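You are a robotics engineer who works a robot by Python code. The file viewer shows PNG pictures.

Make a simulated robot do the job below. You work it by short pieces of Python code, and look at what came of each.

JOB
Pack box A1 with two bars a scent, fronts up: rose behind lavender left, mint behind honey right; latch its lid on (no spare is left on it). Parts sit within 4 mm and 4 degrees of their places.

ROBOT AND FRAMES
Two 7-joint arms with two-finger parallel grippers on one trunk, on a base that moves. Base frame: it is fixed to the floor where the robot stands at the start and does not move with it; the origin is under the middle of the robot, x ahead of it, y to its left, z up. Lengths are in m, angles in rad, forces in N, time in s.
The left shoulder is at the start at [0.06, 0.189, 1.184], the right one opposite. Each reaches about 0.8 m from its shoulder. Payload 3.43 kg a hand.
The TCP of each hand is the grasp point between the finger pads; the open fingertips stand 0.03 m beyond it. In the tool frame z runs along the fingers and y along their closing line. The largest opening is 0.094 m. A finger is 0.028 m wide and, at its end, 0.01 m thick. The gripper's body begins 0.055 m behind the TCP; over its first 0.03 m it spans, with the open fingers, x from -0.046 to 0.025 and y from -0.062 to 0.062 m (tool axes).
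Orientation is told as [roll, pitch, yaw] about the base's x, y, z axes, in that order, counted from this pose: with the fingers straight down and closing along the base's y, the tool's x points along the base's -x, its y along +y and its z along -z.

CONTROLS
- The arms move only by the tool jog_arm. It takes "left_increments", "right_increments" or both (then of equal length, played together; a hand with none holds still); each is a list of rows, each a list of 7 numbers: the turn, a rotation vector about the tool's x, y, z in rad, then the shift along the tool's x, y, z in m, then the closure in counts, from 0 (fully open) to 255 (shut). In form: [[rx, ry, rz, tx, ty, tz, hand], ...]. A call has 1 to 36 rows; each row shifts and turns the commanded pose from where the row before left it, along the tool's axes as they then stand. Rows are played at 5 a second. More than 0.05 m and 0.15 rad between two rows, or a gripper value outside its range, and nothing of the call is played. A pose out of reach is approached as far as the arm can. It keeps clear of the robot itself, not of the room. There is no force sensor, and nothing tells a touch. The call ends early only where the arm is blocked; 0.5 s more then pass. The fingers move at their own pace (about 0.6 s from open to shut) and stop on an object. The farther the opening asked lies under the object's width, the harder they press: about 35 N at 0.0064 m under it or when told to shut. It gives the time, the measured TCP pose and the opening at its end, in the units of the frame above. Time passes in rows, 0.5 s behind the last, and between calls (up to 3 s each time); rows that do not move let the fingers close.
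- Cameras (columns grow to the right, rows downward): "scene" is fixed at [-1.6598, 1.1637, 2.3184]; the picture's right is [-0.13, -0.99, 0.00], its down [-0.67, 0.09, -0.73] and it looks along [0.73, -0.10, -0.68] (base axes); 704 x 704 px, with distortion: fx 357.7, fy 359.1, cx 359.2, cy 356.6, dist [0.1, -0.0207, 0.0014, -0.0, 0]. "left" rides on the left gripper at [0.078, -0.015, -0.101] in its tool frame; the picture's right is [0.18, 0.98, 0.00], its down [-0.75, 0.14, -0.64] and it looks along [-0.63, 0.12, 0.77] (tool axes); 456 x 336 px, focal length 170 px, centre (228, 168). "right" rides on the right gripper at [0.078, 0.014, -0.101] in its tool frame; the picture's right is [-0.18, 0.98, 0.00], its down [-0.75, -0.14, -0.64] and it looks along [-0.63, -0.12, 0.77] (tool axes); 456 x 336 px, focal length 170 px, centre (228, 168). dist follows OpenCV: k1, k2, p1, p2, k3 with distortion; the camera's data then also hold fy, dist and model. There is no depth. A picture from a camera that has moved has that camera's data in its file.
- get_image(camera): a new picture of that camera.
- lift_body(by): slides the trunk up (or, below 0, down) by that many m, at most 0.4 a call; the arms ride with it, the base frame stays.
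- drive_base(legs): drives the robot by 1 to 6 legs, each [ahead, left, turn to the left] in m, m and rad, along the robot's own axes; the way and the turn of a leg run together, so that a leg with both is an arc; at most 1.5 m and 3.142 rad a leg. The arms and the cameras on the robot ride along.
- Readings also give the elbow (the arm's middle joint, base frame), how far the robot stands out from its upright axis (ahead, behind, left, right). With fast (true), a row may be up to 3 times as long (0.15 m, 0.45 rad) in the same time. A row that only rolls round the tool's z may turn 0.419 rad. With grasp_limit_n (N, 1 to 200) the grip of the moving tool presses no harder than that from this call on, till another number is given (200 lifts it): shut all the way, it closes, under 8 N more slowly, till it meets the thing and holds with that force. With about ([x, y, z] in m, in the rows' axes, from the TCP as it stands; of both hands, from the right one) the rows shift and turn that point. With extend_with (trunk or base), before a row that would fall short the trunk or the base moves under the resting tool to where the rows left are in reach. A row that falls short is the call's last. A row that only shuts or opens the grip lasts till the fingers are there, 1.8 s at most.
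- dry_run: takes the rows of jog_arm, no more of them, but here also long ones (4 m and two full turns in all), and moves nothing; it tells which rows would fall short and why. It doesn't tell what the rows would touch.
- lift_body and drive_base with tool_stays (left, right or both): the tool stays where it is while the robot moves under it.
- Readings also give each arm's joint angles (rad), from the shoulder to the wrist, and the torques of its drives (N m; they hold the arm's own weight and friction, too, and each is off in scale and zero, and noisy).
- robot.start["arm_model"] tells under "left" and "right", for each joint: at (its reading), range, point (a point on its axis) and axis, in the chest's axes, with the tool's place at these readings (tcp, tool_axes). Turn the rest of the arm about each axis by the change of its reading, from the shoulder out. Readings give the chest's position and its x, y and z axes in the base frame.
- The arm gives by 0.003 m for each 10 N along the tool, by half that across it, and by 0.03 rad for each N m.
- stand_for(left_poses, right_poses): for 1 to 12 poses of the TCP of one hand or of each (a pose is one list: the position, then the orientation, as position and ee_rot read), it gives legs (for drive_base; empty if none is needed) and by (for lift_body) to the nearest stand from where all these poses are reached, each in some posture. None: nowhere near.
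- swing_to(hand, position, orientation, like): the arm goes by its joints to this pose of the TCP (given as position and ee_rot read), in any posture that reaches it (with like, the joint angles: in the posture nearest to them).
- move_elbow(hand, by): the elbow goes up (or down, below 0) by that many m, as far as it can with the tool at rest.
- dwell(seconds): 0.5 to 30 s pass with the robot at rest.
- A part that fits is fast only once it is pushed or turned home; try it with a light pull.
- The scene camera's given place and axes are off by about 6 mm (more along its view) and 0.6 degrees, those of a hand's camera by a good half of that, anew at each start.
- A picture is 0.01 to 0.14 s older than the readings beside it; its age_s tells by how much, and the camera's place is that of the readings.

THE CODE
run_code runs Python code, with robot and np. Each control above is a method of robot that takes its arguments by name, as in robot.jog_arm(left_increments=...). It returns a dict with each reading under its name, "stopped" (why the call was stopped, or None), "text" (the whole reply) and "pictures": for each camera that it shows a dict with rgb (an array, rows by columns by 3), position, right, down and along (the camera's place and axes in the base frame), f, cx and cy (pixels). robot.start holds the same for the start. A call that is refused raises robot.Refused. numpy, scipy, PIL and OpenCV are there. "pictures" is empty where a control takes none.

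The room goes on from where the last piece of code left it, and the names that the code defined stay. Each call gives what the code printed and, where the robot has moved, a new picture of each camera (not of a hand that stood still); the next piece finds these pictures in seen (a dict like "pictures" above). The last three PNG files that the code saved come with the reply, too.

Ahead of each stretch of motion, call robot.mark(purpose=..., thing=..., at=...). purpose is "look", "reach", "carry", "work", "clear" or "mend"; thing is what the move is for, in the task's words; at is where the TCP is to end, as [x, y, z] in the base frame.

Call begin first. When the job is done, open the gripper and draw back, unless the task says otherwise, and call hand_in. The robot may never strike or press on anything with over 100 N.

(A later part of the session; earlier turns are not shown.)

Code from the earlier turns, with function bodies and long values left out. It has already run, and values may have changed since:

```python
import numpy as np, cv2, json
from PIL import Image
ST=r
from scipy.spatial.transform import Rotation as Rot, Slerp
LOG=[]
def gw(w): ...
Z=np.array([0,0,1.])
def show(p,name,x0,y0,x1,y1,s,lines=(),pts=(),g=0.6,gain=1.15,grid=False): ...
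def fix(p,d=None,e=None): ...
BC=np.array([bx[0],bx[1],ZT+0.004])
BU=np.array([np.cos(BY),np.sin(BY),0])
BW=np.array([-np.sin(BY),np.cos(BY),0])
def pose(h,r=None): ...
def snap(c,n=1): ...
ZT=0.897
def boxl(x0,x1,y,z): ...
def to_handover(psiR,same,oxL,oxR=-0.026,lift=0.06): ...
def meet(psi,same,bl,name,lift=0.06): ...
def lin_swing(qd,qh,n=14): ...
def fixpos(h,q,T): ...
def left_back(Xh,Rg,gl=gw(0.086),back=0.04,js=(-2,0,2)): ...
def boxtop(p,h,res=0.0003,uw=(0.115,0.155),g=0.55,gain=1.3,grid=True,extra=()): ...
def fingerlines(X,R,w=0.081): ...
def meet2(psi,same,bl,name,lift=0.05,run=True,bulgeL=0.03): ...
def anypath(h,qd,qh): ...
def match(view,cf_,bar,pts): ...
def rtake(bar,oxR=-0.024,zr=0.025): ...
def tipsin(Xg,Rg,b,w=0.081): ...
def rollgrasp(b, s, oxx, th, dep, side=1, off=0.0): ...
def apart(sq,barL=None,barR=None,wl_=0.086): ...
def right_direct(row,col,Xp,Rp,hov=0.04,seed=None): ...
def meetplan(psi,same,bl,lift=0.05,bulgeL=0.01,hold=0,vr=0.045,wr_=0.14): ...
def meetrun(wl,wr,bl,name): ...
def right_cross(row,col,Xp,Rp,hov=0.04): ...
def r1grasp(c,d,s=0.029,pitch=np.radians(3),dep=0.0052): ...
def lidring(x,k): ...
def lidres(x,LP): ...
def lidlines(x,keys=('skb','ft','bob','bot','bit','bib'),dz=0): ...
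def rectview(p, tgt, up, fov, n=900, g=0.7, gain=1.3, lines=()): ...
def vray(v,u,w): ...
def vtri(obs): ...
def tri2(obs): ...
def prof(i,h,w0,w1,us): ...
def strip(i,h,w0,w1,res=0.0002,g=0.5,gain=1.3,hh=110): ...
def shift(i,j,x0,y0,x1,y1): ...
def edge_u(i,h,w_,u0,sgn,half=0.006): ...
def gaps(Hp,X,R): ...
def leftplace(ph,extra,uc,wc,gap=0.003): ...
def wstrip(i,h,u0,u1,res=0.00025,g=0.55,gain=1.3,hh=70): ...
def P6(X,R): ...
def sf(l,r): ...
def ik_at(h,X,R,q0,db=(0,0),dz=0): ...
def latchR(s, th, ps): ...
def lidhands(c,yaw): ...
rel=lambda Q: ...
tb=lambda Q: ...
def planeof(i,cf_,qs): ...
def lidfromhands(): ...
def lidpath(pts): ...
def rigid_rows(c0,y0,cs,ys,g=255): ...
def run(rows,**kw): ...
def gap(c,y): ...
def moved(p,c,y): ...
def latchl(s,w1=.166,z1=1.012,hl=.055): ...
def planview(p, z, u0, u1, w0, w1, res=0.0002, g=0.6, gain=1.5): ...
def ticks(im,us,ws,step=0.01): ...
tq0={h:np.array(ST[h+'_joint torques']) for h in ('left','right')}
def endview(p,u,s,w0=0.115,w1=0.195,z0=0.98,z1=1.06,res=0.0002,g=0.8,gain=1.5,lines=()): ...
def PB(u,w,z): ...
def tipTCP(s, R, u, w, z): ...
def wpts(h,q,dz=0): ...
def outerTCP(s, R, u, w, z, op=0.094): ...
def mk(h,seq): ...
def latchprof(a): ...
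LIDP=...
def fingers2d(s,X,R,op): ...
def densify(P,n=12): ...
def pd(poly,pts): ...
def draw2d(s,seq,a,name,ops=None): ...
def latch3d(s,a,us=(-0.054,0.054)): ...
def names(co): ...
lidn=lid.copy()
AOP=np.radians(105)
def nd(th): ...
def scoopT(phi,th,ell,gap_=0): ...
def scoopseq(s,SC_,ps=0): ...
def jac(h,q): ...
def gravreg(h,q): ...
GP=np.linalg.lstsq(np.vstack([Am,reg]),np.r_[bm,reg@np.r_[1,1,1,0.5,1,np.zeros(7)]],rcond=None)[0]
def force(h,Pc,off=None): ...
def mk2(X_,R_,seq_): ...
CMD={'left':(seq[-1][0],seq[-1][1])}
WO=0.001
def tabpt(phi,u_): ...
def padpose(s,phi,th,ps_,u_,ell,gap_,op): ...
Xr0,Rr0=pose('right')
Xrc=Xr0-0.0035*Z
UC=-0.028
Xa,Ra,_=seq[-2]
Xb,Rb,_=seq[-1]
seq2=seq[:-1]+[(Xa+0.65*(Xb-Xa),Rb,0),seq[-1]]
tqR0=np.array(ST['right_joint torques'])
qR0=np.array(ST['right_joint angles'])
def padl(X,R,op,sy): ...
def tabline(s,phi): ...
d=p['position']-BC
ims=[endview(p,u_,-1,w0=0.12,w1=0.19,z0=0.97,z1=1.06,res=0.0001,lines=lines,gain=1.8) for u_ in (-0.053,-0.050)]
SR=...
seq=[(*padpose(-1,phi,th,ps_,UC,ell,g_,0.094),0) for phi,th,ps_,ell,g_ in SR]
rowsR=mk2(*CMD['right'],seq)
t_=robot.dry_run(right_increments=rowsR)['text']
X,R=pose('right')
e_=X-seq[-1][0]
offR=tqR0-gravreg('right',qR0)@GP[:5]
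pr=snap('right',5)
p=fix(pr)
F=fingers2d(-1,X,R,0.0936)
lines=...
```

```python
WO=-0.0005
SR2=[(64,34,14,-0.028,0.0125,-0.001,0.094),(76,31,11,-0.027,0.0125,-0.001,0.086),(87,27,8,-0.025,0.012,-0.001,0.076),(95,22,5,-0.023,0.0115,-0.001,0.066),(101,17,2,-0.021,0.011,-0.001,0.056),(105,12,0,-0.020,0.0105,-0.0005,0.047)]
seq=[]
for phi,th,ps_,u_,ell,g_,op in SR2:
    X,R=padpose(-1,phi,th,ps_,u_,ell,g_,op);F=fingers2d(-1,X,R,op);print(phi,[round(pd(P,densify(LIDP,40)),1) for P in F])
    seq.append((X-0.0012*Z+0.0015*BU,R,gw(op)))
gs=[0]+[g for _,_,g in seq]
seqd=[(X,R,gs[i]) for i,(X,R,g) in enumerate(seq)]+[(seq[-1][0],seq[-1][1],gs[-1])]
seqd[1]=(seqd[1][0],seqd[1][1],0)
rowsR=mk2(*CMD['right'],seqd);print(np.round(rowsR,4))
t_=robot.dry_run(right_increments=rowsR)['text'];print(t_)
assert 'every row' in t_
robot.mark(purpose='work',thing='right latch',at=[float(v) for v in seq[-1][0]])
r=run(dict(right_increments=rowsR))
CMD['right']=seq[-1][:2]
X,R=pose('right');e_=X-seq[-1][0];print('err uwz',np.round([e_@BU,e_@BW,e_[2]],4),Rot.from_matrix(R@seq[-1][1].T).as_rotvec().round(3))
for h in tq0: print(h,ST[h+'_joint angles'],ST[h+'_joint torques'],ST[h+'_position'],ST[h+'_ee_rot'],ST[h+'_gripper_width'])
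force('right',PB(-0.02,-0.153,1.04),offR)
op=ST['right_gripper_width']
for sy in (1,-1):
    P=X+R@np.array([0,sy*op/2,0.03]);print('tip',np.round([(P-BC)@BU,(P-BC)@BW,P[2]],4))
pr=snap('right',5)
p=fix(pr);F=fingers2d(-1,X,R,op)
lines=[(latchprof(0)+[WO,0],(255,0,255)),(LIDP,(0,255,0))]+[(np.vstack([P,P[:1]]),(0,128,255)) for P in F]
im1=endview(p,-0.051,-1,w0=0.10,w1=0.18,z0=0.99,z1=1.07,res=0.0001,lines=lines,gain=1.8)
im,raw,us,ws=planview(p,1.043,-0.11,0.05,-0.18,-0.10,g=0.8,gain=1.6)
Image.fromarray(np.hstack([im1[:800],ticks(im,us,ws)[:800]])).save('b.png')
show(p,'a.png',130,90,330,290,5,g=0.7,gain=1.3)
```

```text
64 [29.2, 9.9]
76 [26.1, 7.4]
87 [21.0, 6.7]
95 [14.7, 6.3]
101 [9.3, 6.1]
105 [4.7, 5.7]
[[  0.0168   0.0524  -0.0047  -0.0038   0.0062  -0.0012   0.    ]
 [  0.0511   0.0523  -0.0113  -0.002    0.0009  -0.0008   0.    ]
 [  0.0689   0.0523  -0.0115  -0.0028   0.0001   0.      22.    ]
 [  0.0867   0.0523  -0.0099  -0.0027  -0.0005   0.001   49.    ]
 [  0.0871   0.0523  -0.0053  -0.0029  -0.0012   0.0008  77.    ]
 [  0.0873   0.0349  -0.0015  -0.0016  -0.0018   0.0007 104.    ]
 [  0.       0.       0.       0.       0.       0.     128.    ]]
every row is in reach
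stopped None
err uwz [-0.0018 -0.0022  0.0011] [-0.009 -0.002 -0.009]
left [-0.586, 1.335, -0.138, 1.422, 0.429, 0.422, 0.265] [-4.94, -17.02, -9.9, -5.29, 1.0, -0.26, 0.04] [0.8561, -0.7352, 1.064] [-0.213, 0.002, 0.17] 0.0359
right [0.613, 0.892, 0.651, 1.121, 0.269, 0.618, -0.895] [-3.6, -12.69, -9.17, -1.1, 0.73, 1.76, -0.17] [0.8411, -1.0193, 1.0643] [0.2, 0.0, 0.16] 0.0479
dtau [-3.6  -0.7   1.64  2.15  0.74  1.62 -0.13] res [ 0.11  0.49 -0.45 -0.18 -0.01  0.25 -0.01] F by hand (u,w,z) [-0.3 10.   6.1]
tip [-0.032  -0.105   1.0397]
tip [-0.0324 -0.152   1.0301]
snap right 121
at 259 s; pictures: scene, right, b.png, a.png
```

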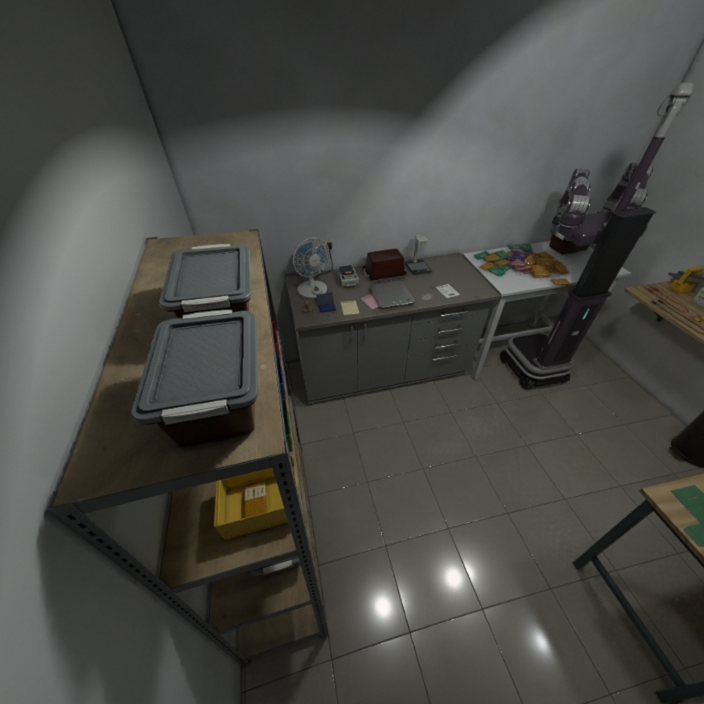

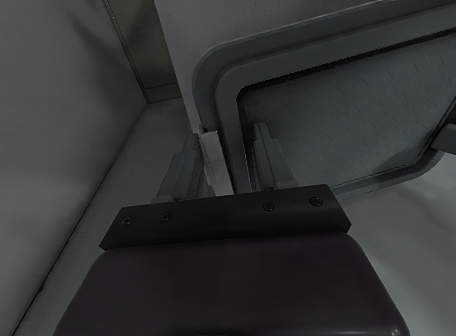

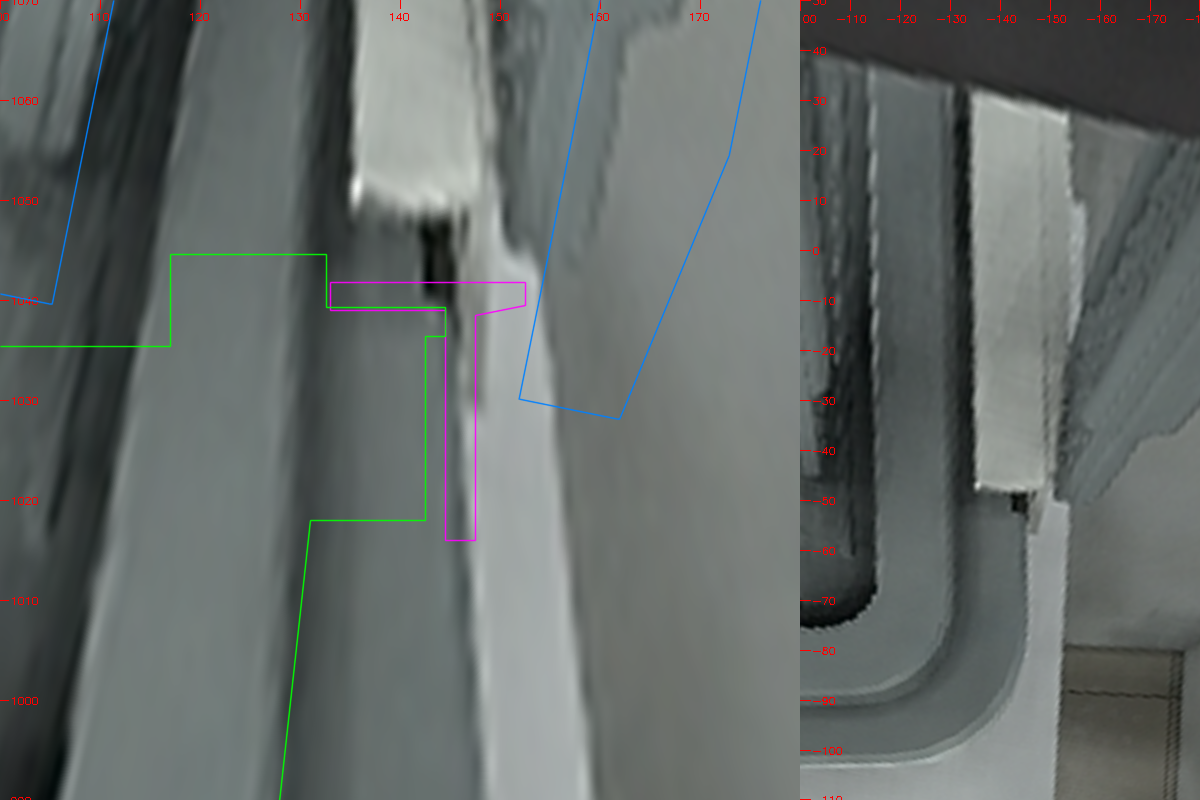

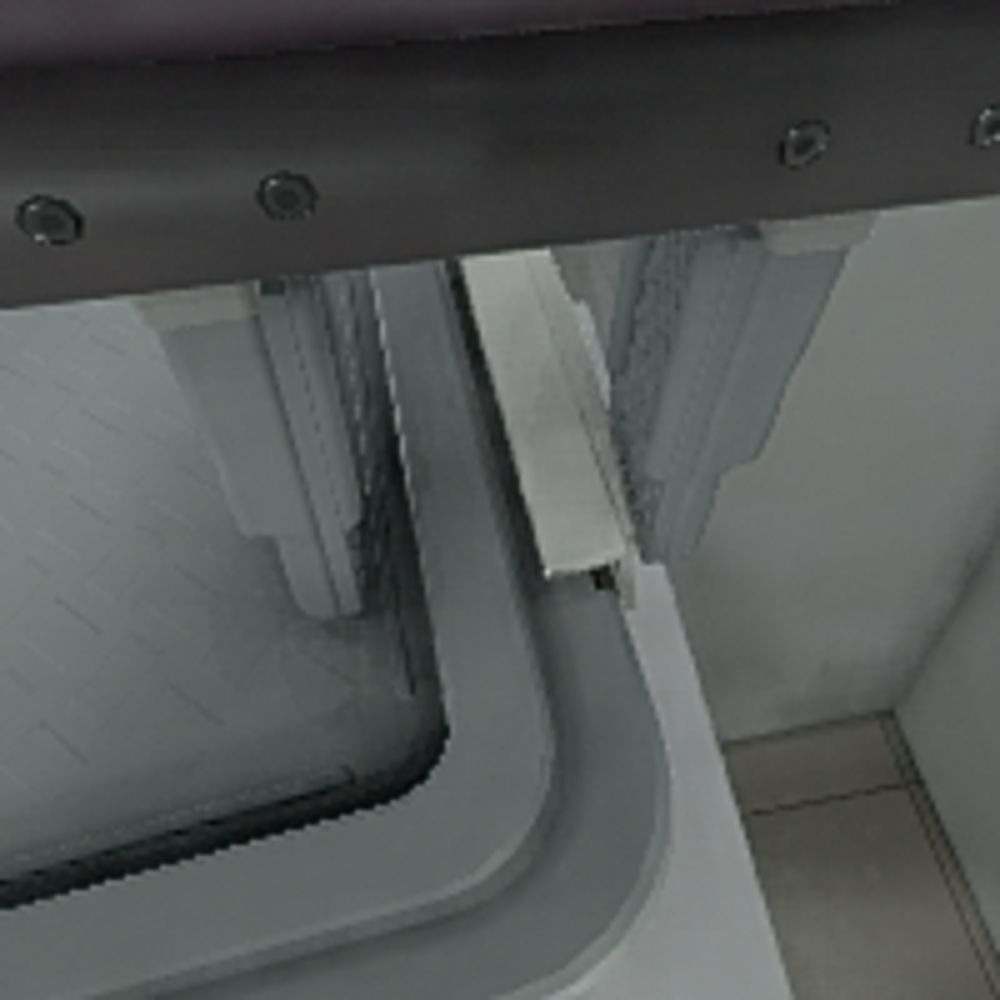

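```python
Xc,Rc_=CMD['right']
Xp=Xc-0.008*BW-0.0024*Z
seq=[((Xc+Xp)/2,Rc_,gw(0.047)),(Xp,Rc_,gw(0.041)),(Xp,Rc_,255)]
robot.mark(purpose='work',thing='right latch',at=[float(v) for v in Xp])
r=run(dict(right_increments=mk2(Xc,Rc_,seq)))
CMD['right']=(Xp,Rc_)
X,R=pose('right');e_=X-Xp;print('err uwz',np.round([e_@BU,e_@BW,e_[2]],4),Rot.from_matrix(R@Rc_.T).as_rotvec().round(3))
for h in tq0: print(h,ST[h+'_joint angles'],ST[h+'_joint torques'],ST[h+'_position'],ST[h+'_ee_rot'],ST[h+'_gripper_width'])
force('right',PB(-0.03,-0.135,1.04),offR);force('left',PB(0.03,0.135,1.04))
op=ST['right_gripper_width']
for sy in (1,-1):
    P=X+R@np.array([0,sy*op/2,0.03]);print('tip',np.round([(P-BC)@BU,(P-BC)@BW,P[2]],4))
pr=snap('right',5);pl=snap('left',5)
p=fix(pr);F=fingers2d(-1,X,R,op)
lines=[(latchprof(0)+[WO,0],(255,0,255)),(LIDP,(0,255,0))]
im1=endview(p,-0.049,-1,w0=0.11,w1=0.17,z0=0.99,z1=1.07,res=0.0001,lines=lines,gain=1.8)
im,raw,us,ws=planview(p,1.043,-0.11,0.05,-0.18,-0.10,g=0.8,gain=1.6);im2=ticks(im,us,ws)[:800]
im,raw,us,ws=planview(fix(pl),1.043,-0.06,0.10,0.10,0.18,g=0.8,gain=1.4);im3=ticks(im,us,ws)[:800]
Image.fromarray(np.hstack([im1[:800],im2,im3])).save('b.png')
show(p,'a.png',130,90,330,290,5,g=0.7,gain=1.3)
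```

```text
stopped None
err uwz [-0.0008  0.0002  0.0019] [-0.002  0.001 -0.007]
left [-0.59, 1.339, -0.14, 1.415, 0.422, 0.431, 0.267] [-1.65, -16.83, -8.97, -3.92, 0.38, -0.18, 0.35] [0.8566, -0.7365, 1.0642] [-0.214, 0.003, 0.162] 0.0366
right [0.625, 0.918, 0.634, 1.094, 0.264, 0.642, -0.904] [-1.19, -12.66, -9.73, -2.11, -0.02, 0.69, -0.22] [0.843, -1.0247, 1.0627] [0.208, 0.001, 0.162] 0.0376
dtau [-1.19 -0.44  1.17  1.24 -0.01  0.55 -0.18] res [ 0.35  0.58 -0.44 -0.22  0.18  0.28  0.17] F by hand (u,w,z) [-1.2  3.2  2.4]
dtau [-1.29  0.9  -0.1  -0.56  0.26 -0.29  0.41] res [-0.02 -0.13  0.2   0.    0.01 -0.04 -0.41] F by hand (u,w,z) [ 0.6 -4.  -3.7]
tip [-0.0312 -0.1155  1.0372]
tip [-0.0314 -0.1523  1.0295]
snap right 122
snap left 123
at 266 s; pictures: scene, right, b.png, a.png
```

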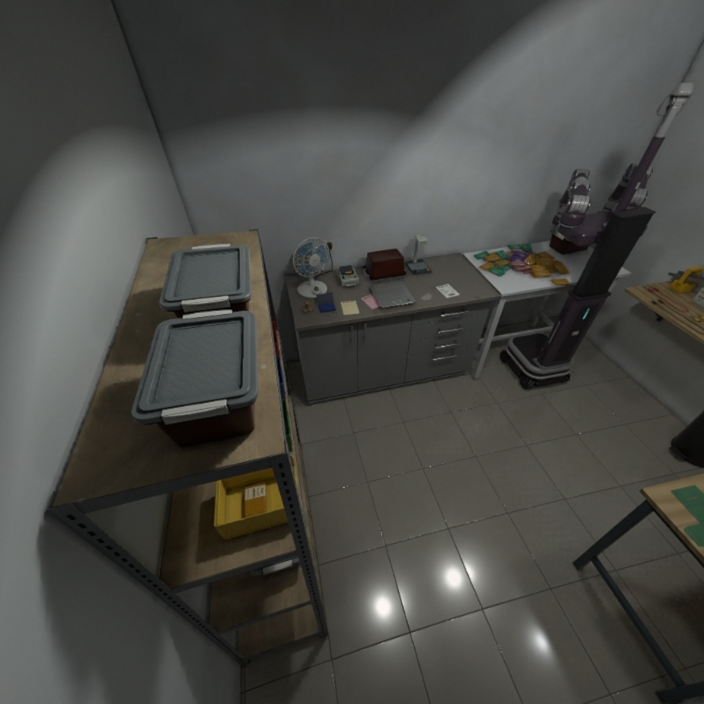

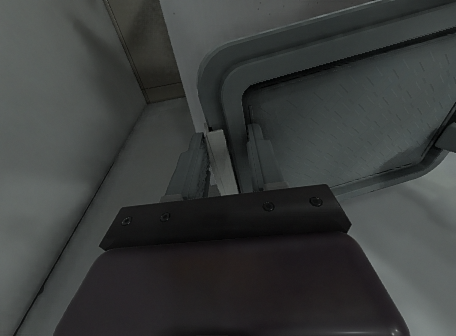

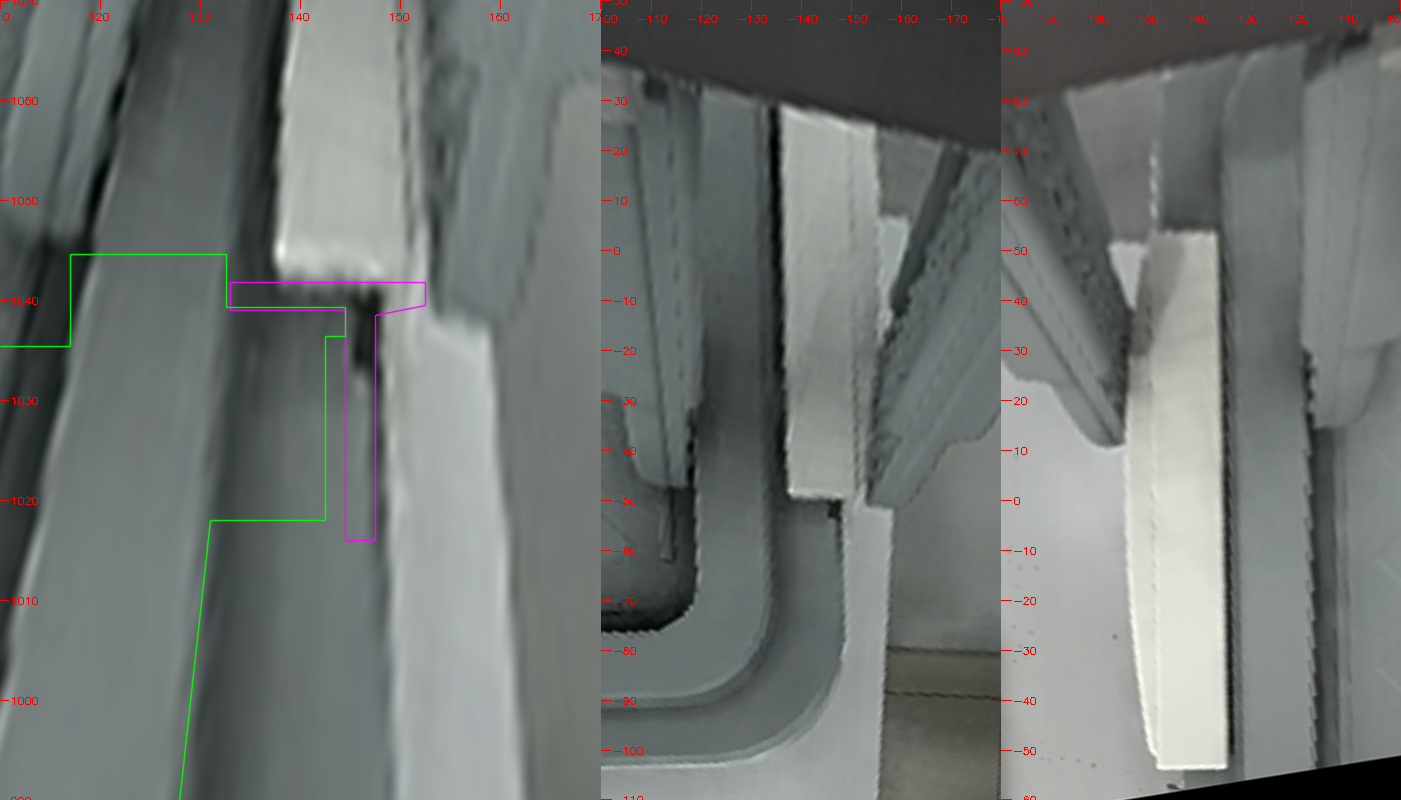

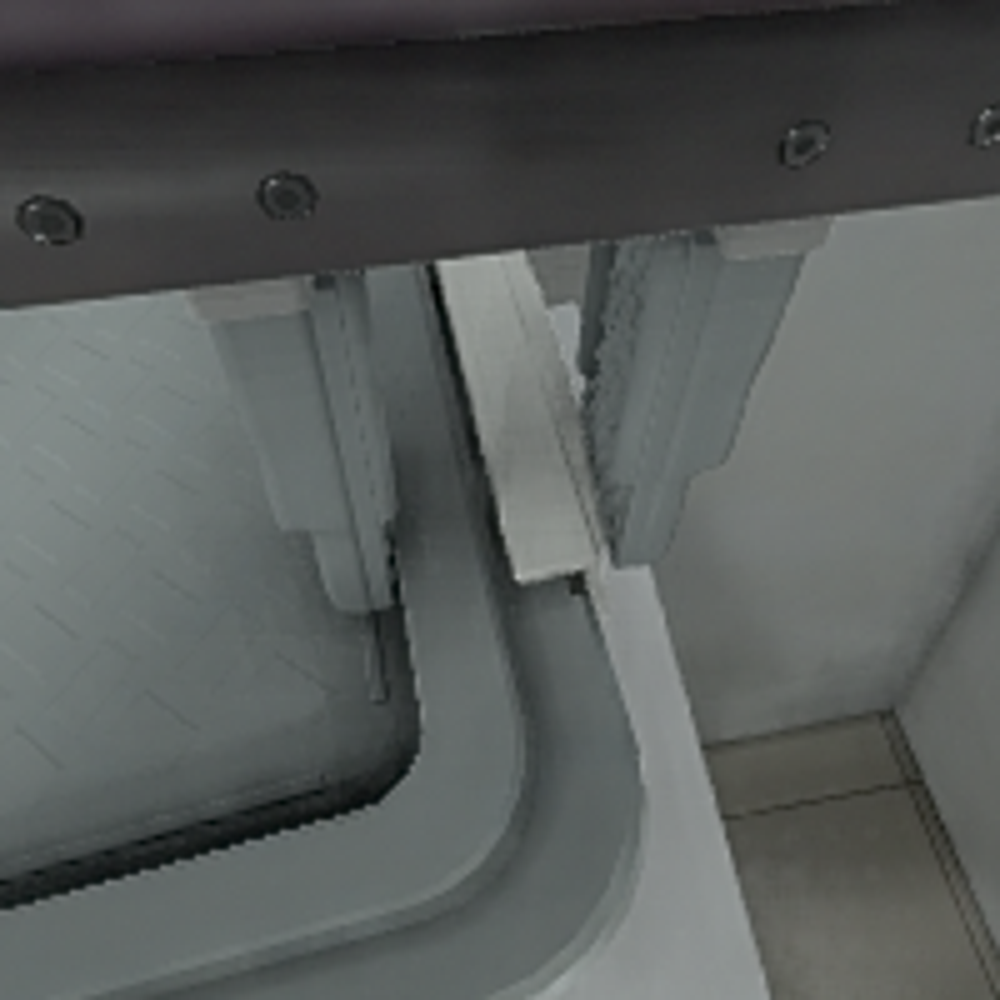

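```python
pr=snap('right',12);pl=snap('left',12)
def edge_line(p,z,wr,ur,mode):
    # u of an edge that runs along w, on plane z
    im,raw,us,ws=planview(p,z,ur[0],ur[1],wr[0],wr[1],res=0.0001);g_=raw.mean(2)
    g_=cv2.GaussianBlur(g_,(0,0),4);dg=np.gradient(g_,axis=0)*mode
    uu=us[np.argmax(dg,0)];a=np.polyfit(ws,uu,1);return a[0],np.polyval(a,ws.mean()),np.std(uu-np.polyval(a,ws))
def edge_side(p,z,wr,ur,mode):
    im,raw,us,ws=planview(p,z,ur[0],ur[1],wr[0],wr[1],res=0.0001);g_=raw.mean(2)
    g_=cv2.GaussianBlur(g_,(0,0),4);dg=np.gradient(g_,axis=1)*mode
    ww=ws[np.argmax(dg,1)];a=np.polyfit(us,ww,1);return a[0],np.polyval(a,us.mean()),np.std(ww-np.polyval(a,us))
for nm,pp in (('before',LOG[121]),('now',pr)):
    p=fix(pp);o=0.002 if nm=='before' else 0
    print(nm,'right hook end',np.round(edge_line(p,1.042,(-0.1475+o,-0.139+o),(-0.056,-0.043),-1),4),'lid front',np.round(edge_line(p,1.039,(-0.12,-0.03),(-0.112,-0.1015),1),4),'hook inner',np.round(edge_side(p,1.042,(-0.141,-0.132),(-0.045,0.02),1),4),(p['position']-BC)@BU,p['position'][2])
p=fix(pl)
print('left far end',np.round(edge_line(p,1.042,(0.137,0.142),(0.047,0.06),1),4),'near end',np.round(edge_line(p,1.042,(0.137,0.147),(-0.058,-0.048),-1),4),'hook inner',np.round(edge_side(p,1.042,(0.131,0.14),(-0.045,0.045),-1),4))
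A1_=show(fix(pr),None,222,180,272,230,14,g=0.8,gain=1.7)
A2_=show(fix(pl),None,195,150,245,200,14,g=0.8,gain=1.3)
Image.fromarray(np.hstack([A1_,A2_])).save('a.png')
show(fix(pr),'b.png',0,130,300,336,4,g=0.7,gain=1.5)
```

```text
snap right 124
snap left 125
before right hook end [ 0.1151 -0.0476  0.0002] lid front [-0.0164 -0.1029  0.    ] hook inner [ 0.0153 -0.1345  0.0001] -0.1100567380023286 1.1709923526905035
now right hook end [ 0.0524 -0.0491  0.0001] lid front [-0.0237 -0.1034  0.    ] hook inner [ 0.0179 -0.1366  0.0001] -0.10970102227589315 1.1675005623944752
left far end [-0.0154  0.0543  0.0001] near end [-0.0124 -0.054   0.    ] hook inner [0.0192 0.1357 0.    ]
at 272 s; pictures: a.png, b.png
```

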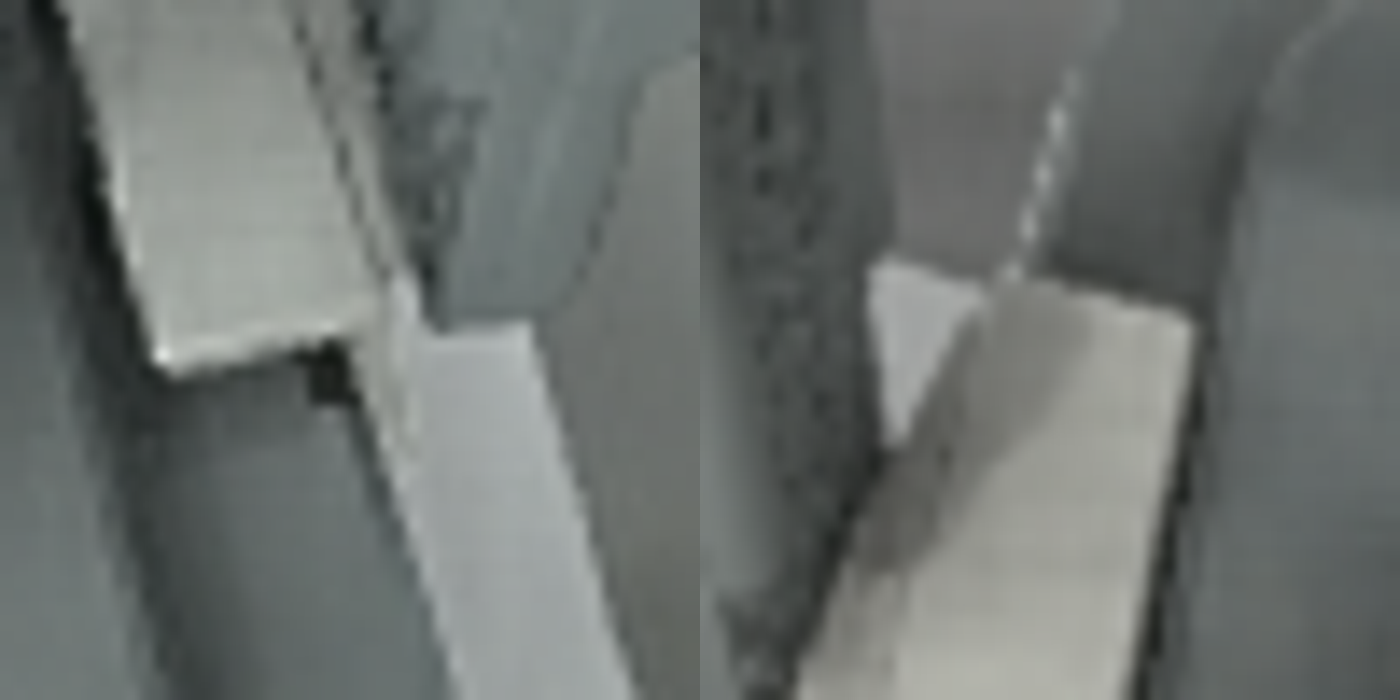

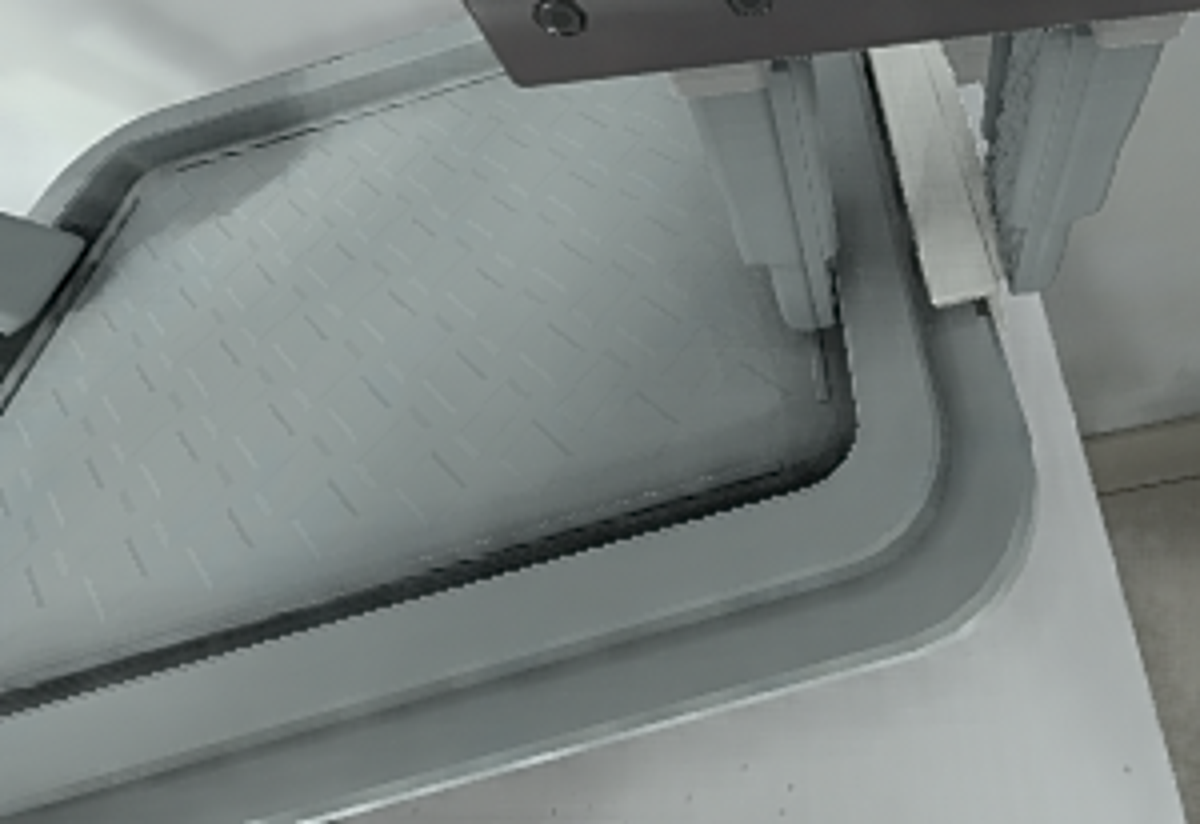

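```python
ims=[]
for pp,o in ((LOG[121],0.002),(LOG[124],0)):
    p=fix(pp)
    im,raw,us,ws=planview(p,1.042,-0.060,-0.035,-0.158,-0.128,res=0.00005,g=0.9,gain=2.2)
    g_=raw.mean(2)
    for wv in np.arange(-0.138,-0.1505,-0.0015)+o:
        j=np.argmin(abs(ws-wv));col=g_[:,j-8:j+8].mean(1);m=(us<-0.043)&(us>-0.054)
        k1=np.argmax(np.where(m,col,-1));dg=np.gradient(cv2.GaussianBlur(col[:,None],(0,0),5)[:,0]);k2=np.argmin(np.where(m,dg,1))
        print(round(wv,4),'ridge',round(us[k1],4),round(col[k1]),'edge',round(us[k2],4),round(dg[k2],2))
    ims.append(ticks(im,us,ws,0.005));print()
Image.fromarray(np.hstack(ims)).save('a.png')
# the raw pixels round the right latch's end
q_=LOG[124]['f32'][::-1,::-1].mean(2)
print(np.arange(230,256))
for y_ in range(196,216): print(y_,' '.join('%3d'%v for v in q_[y_,230:256]))
```

```text
-0.136 ridge -0.0462 93 edge -0.047 -2.56
-0.1375 ridge -0.046 82 edge -0.0468 -1.72
-0.139 ridge -0.0463 83 edge -0.0474 -1.93
-0.1405 ridge -0.0467 86 edge -0.0477 -2.35
-0.142 ridge -0.0469 87 edge -0.0478 -2.87
-0.1435 ridge -0.0467 92 edge -0.0478 -3.06
-0.145 ridge -0.0469 85 edge -0.0478 -3.34
-0.1465 ridge -0.046 86 edge -0.0477 -1.93
-0.148 ridge -0.0458 90 edge -0.047 -0.88

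-0.138 ridge -0.0476 108 edge -0.0483 -3.29
-0.1395 ridge -0.0477 87 edge -0.0489 -2.15
-0.141 ridge -0.0477 89 edge -0.0491 -2.03
-0.1425 ridge -0.0478 83 edge -0.0493 -2.18
-0.144 ridge -0.0476 85 edge -0.0487 -1.54
-0.1455 ridge -0.0479 82 edge -0.0492 -2.54
-0.147 ridge -0.0484 88 edge -0.0493 -3.3
-0.1485 ridge -0.0484 80 edge -0.0492 -1.62
-0.15 ridge -0.0478 77 edge -0.0486 -0.45

[230 231 232 233 234 235 236 237 238 239 240 241 242 243 244 245 246 247 248 249 250 251 252 253 254 255]
196  49  76  72  71  71  72  72  72  73  72  74  73  74  73  70  68  70  60  55  63  47  35  35  33  36  51
197  35  79  72  72  72  73  73  75  75  75  76  77  76  76  73  71  72  67  50  62  50  29  26  33  43  49
198  17  81  74  73  74  73  74  76  76  76  77  77  76  75  74  72  71  73  49  58  55  30  21  34  47  49
199  12  61  71  75  76  74  75  77  77  77  77  78  76  76  74  72  70  72  60  44  65  48  14  32  47  46
200  11  48  70  76  76  73  75  77  76  76  76  77  76  75  74  72  71  70  65  55  81  68  24  33  47  46
201  11  28  62  78  78  75  75  77  77  77  75  77  76  76  74  75  75  78  74  64  77  82  30  36  46  45
202  14  14  58  79  77  77  74  76  75  75  76  77  79  79  80  78  79  76  72  63  75  82  37  36  43  43
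203  15  12  46  82  77  76  74  77  78  82  84  82  80  81  83  87  72  65  66  64  78  76  63  40  53  61
204  16  11  33  88  83  85  89  89  85  78  70  63  66  48  52  21  33  51  65  67  78  76  79  79  80  80
205  16  14  27 105  88  81  72  71  70  61  44  37  27  12  12   6  13  59  66  67  79  74  76  75  75  76
206  15  16  12  27  59  48  37  38  26  25  22  26  27  26  11  11  10  43  65  65  73  73  74  73  74  76
207  15  17  15  13  20  19  22  23  25  29  27  29  30  31  11  11  11  37  65  63  65  72  73  74  75  76
208  19  17  17  16  18  20  26  26  28  30  29  31  32  36  16  13  12  15  66  63  62  76  72  72  73  75
209  18  15  17  17  21  23  27  32  30  32  33  34  35  36  37  47  35  22  49  65  62  77  72  72  74  75
210  20  15  16  17  21  24  28  33  30  32  34  36  36  36  41  46  40  25  36  69  66  79  71  73  74  75
211  21  18  23  21  25  26  29  34  34  35  36  38  40  40  45  47  49  28  28  75  66  70  72  73  74  75
212  23  21  23  20  25  27  29  34  37  39  41  43  43  43  45  46  48  35  27  58  72  68  72  71  73  74
213  23  20  21  21  25  29  32  36  40  41  42  43  43  44  45  47  48  42  31  50  76  78  72  71  72  74
214  23  21  20  24  27  31  32  35  38  40  41  43  43  43  45  46  46  47  30  33  77  74  72  70  72  71
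215  28  21  22  25  27  31  33  35  39  41  42  43  44  45  46  48  47  48  33  30  63  74  73  70  71  71
at 272 s; pictures: a.png
```

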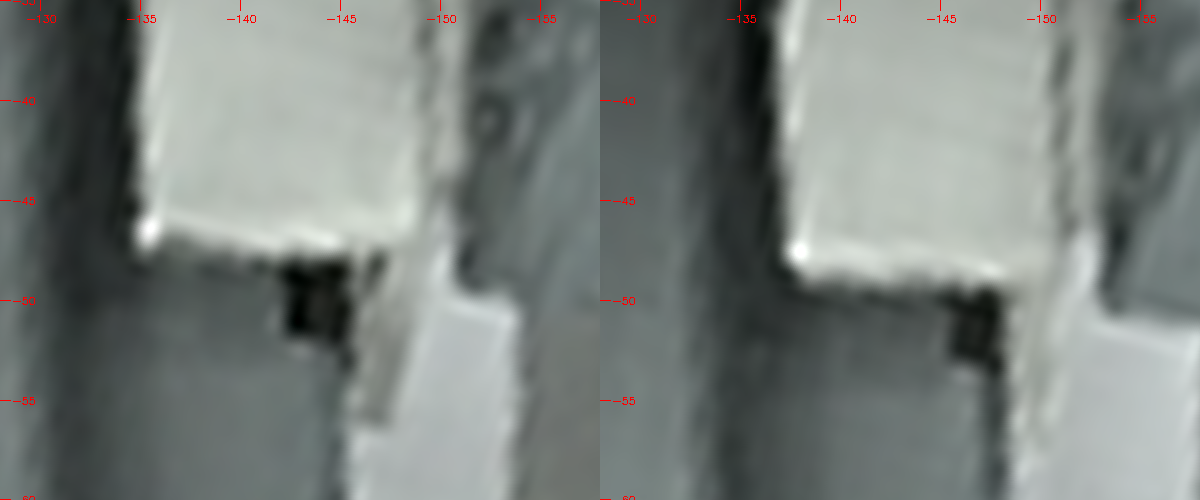

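```python
from scipy.spatial.transform import Slerp
rows={};ends={}
for h,s,uu in (('left',1,-0.01),('right',-1,-0.05)):
    Xc,Rc_=CMD[h];Re=latchR(s,np.radians(6),0);Xe=PB(uu,s*0.165,1.21)
    sl=Slerp([0,1],Rot.from_matrix(np.array([Rc_,Re])))
    seq=[(Xc,Rc_,gw(0.058))]
    for fz,fh in ((0.06,0),(0.19,0.03),(0.38,0.16),(0.58,0.38),(0.76,0.62),(0.90,0.84),(0.975,0.96),(1,1)):
        X=Xc+(Xe-Xc)*np.array([fh,fh,fz]);seq.append((X,sl(fh).as_matrix(),0))
    rows[h+'_increments']=mk2(Xc,Rc_,seq);ends[h]=(Xe,Re)
t_=robot.dry_run(**rows)['text'];print(t_)
assert 'every row' in t_
robot.mark(purpose='clear',thing='lid',at=[float(v) for v in ends['right'][0]])
r=run(rows);CMD.update(ends)
print(r['text'])
pr=snap('right',8);pl=snap('left',8)
show(fix(pl),'a.png',0,100,456,336,3,g=0.7,gain=1.3)
show(fix(pr),'b.png',0,100,456,336,3,g=0.7,gain=1.5)
ims=[]
for pp in (pl,pr):
    im,raw,us,ws=planview(fix(pp),1.042,-0.13,0.13,-0.17,0.17,res=0.0004,g=0.8,gain=1.6);ims.append(ticks(im,us,ws,0.02))
Image.fromarray(np.hstack(ims)).save('c.png')
```

```text
every row is in reach
stopped None
time: 276.9
left_position: [0.8121, -0.7196, 1.2098]
left_ee_rot: [-0.106, -0.003, 0.174]
left_gripper_width: 0.0938
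left_joint angles: [-0.641, 0.901, -0.147, 1.749, 0.15, 0.571, 0.583]
left_joint torques: [-0.24, -15.05, -8.78, -3.99, 0.06, 0.02, -0.04]
left_elbow: [0.6447, -0.5995, 1.6099]
right_position: [0.8271, -1.0523, 1.2112]
right_ee_rot: [0.105, 0.003, 0.168]
right_gripper_width: 0.0941
right_joint angles: [0.66, 0.494, 0.6, 1.349, 0.11, 0.77, -0.801]
right_joint torques: [0.04, -10.83, -11.39, -3.9, 0.02, 0.08, -0.01]
right_elbow: [0.6576, -0.9682, 1.6042]
left joints allow a turn about the tool's z of: [3.491, -2.443]
right joints allow a turn about the tool's z of: [3.665, -2.094]
trunk travel left (down, up): [-0.989, 0.001]
robot x, y, heading: [0.3806, -0.6653, 0.109]
stands out: [0.475, 0.248, 0.278, 0.511]
chest position: [0.383, -0.6659, 1.4208]
chest axes: [[0.9942, 0.1079, -0.0017], [-0.1079, 0.9942, 0.0017], [0.0019, -0.0015, 1.0]]
snap right 126
snap left 127
at 277 s; pictures: scene, right, left, a.png, b.png, c.png
```

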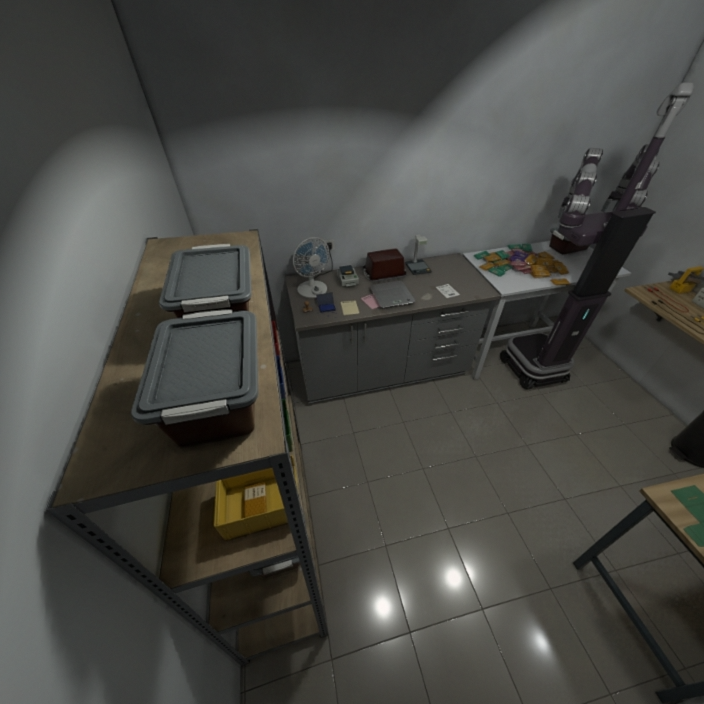

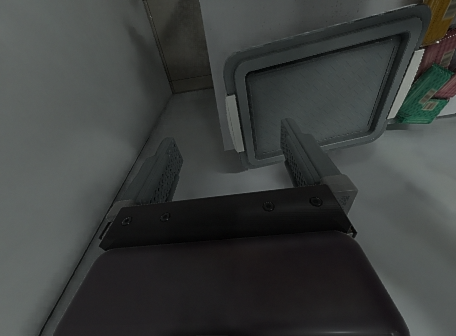

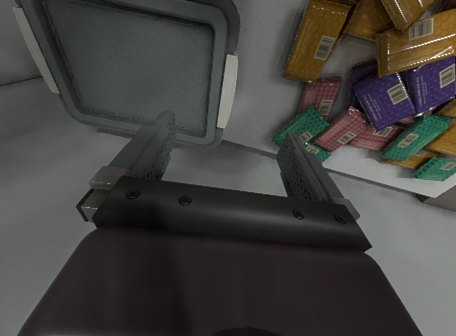

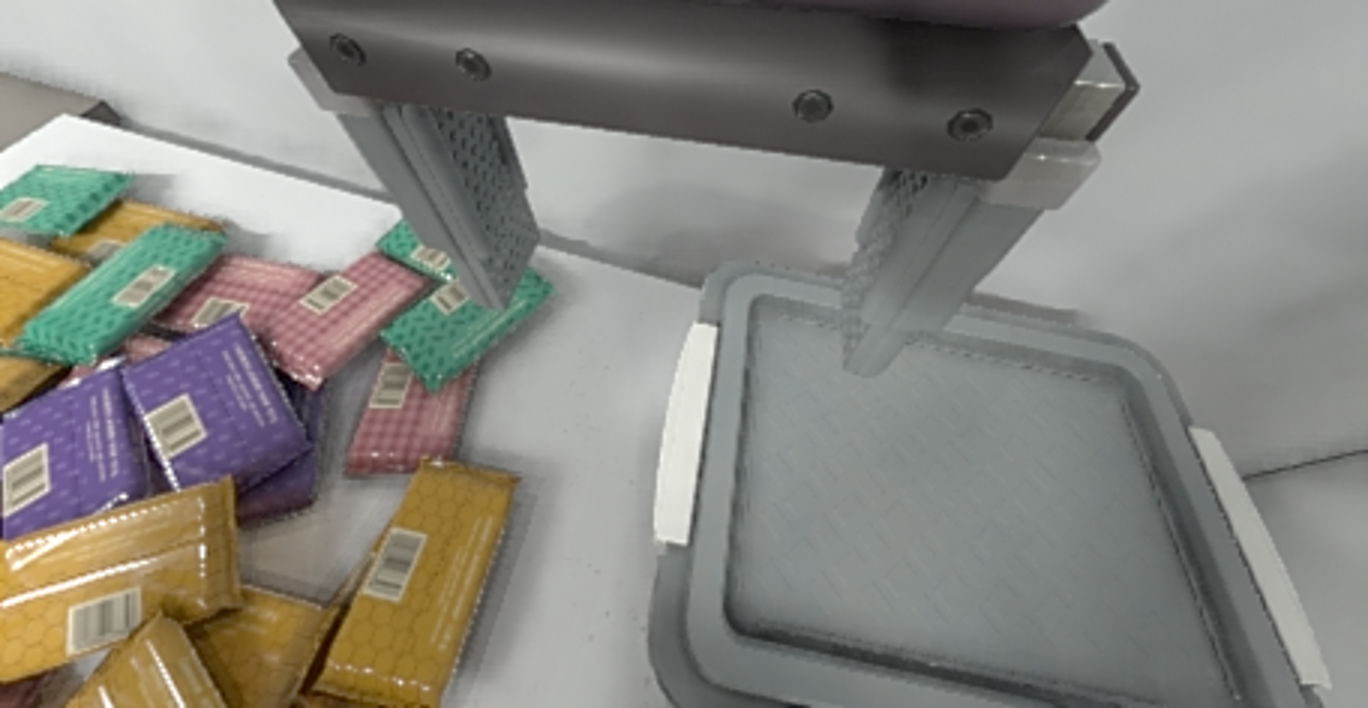

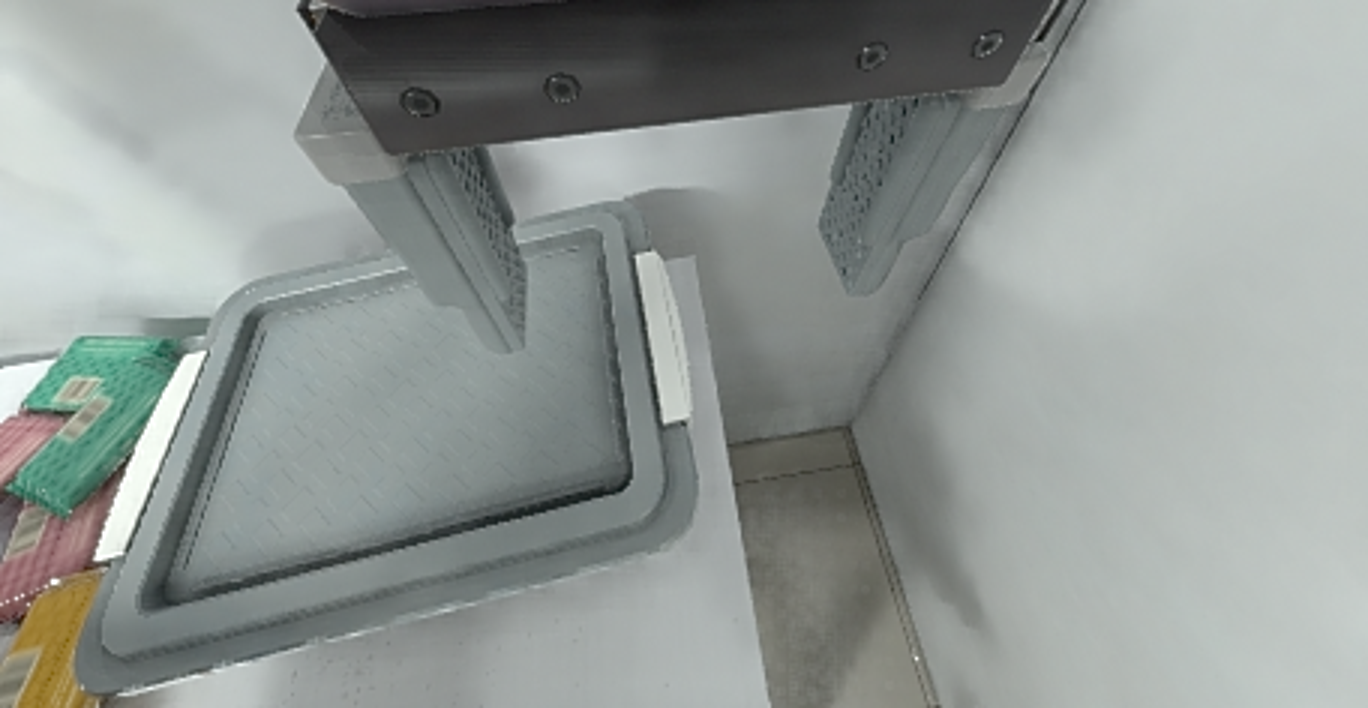

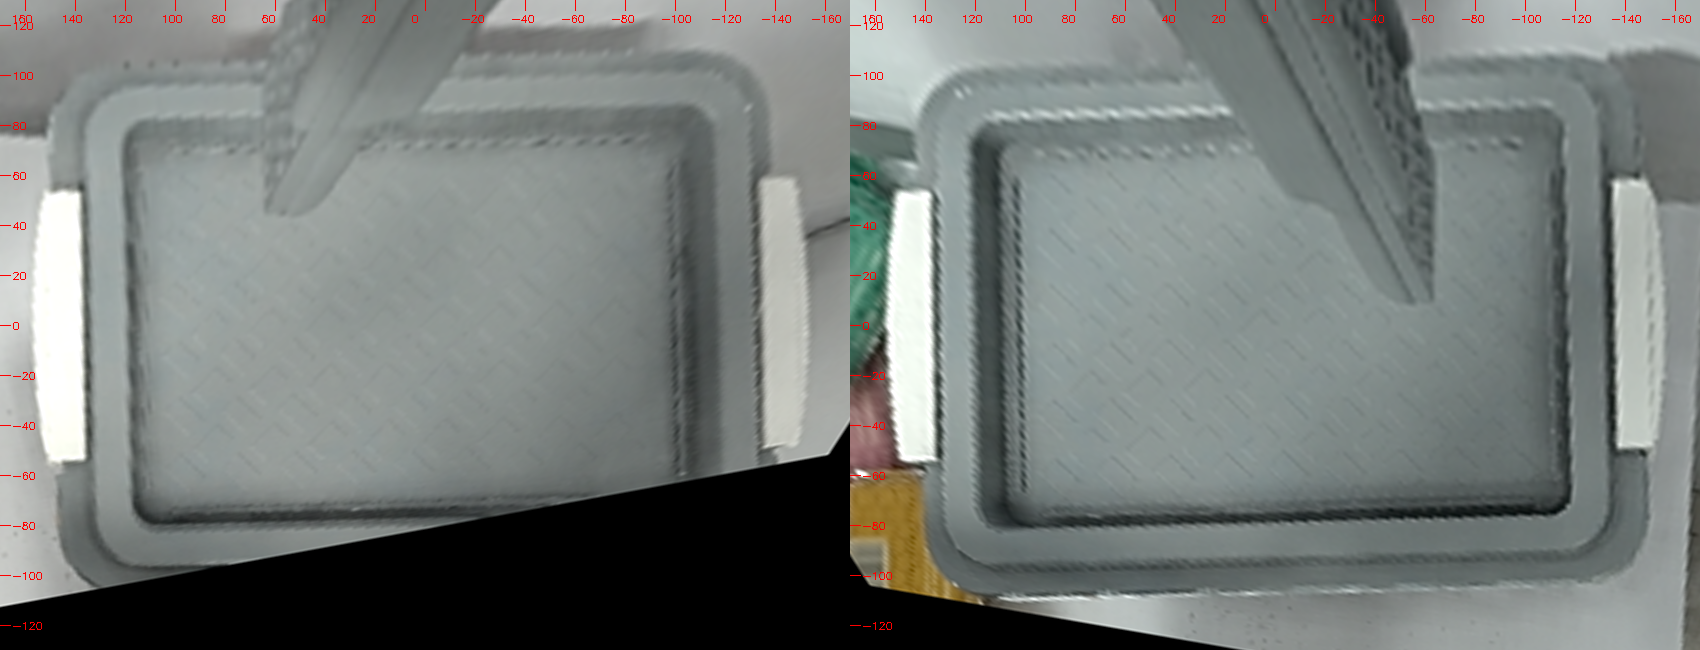

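```python
for nm,pp in (('left cam',LOG[127]),('right cam',LOG[126])):
    p=fix(pp);o=[]
    for s in (1,-1):
        im,raw,us,ws=planview(p,1.042,-0.012,0.016,*((0.125,0.165) if s>0 else (-0.165,-0.125)),res=0.0001)
        g_=raw.min(2).mean(0);dg=np.gradient(cv2.GaussianBlur(g_[None],(0,0),4)[0])
        a,b=ws[np.argmax(dg)],ws[np.argmin(dg)];o.append((round(a,4),round(b,4),round(abs(a-b),4)))
    print(nm,o)
ps_=snap('scene',6)
a=robot.start['pictures']['scene']['rgb'];b=ps_['rgb']
f_=lambda im:np.array(Image.fromarray(np.clip(255*(im[200:340,280:660]/255.)**0.7*1.15,0,255).astype(np.uint8)).resize((380*3,140*3),Image.BICUBIC))
Image.fromarray(np.vstack([f_(a),f_(b)])).save('a.png')
```

```text
left cam [(np.float64(0.1568), np.float64(0.1371), np.float64(0.0197)), (np.float64(-0.1348), np.float64(-0.153), np.float64(0.0182))]
right cam [(np.float64(0.1554), np.float64(0.1371), np.float64(0.0183)), (np.float64(-0.1358), np.float64(-0.1554), np.float64(0.0196))]
snap scene 128
at 277 s; pictures: a.png
```

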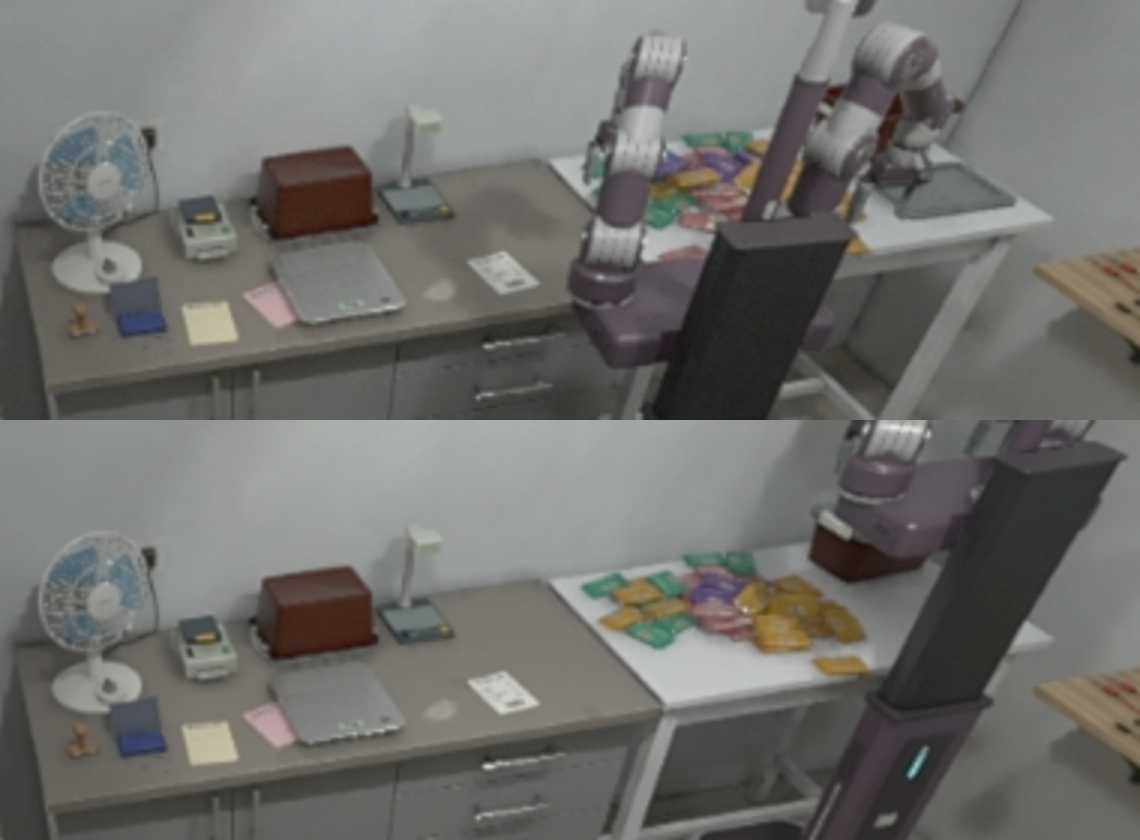

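Request:
hand_in()

```text
Handed in.
```

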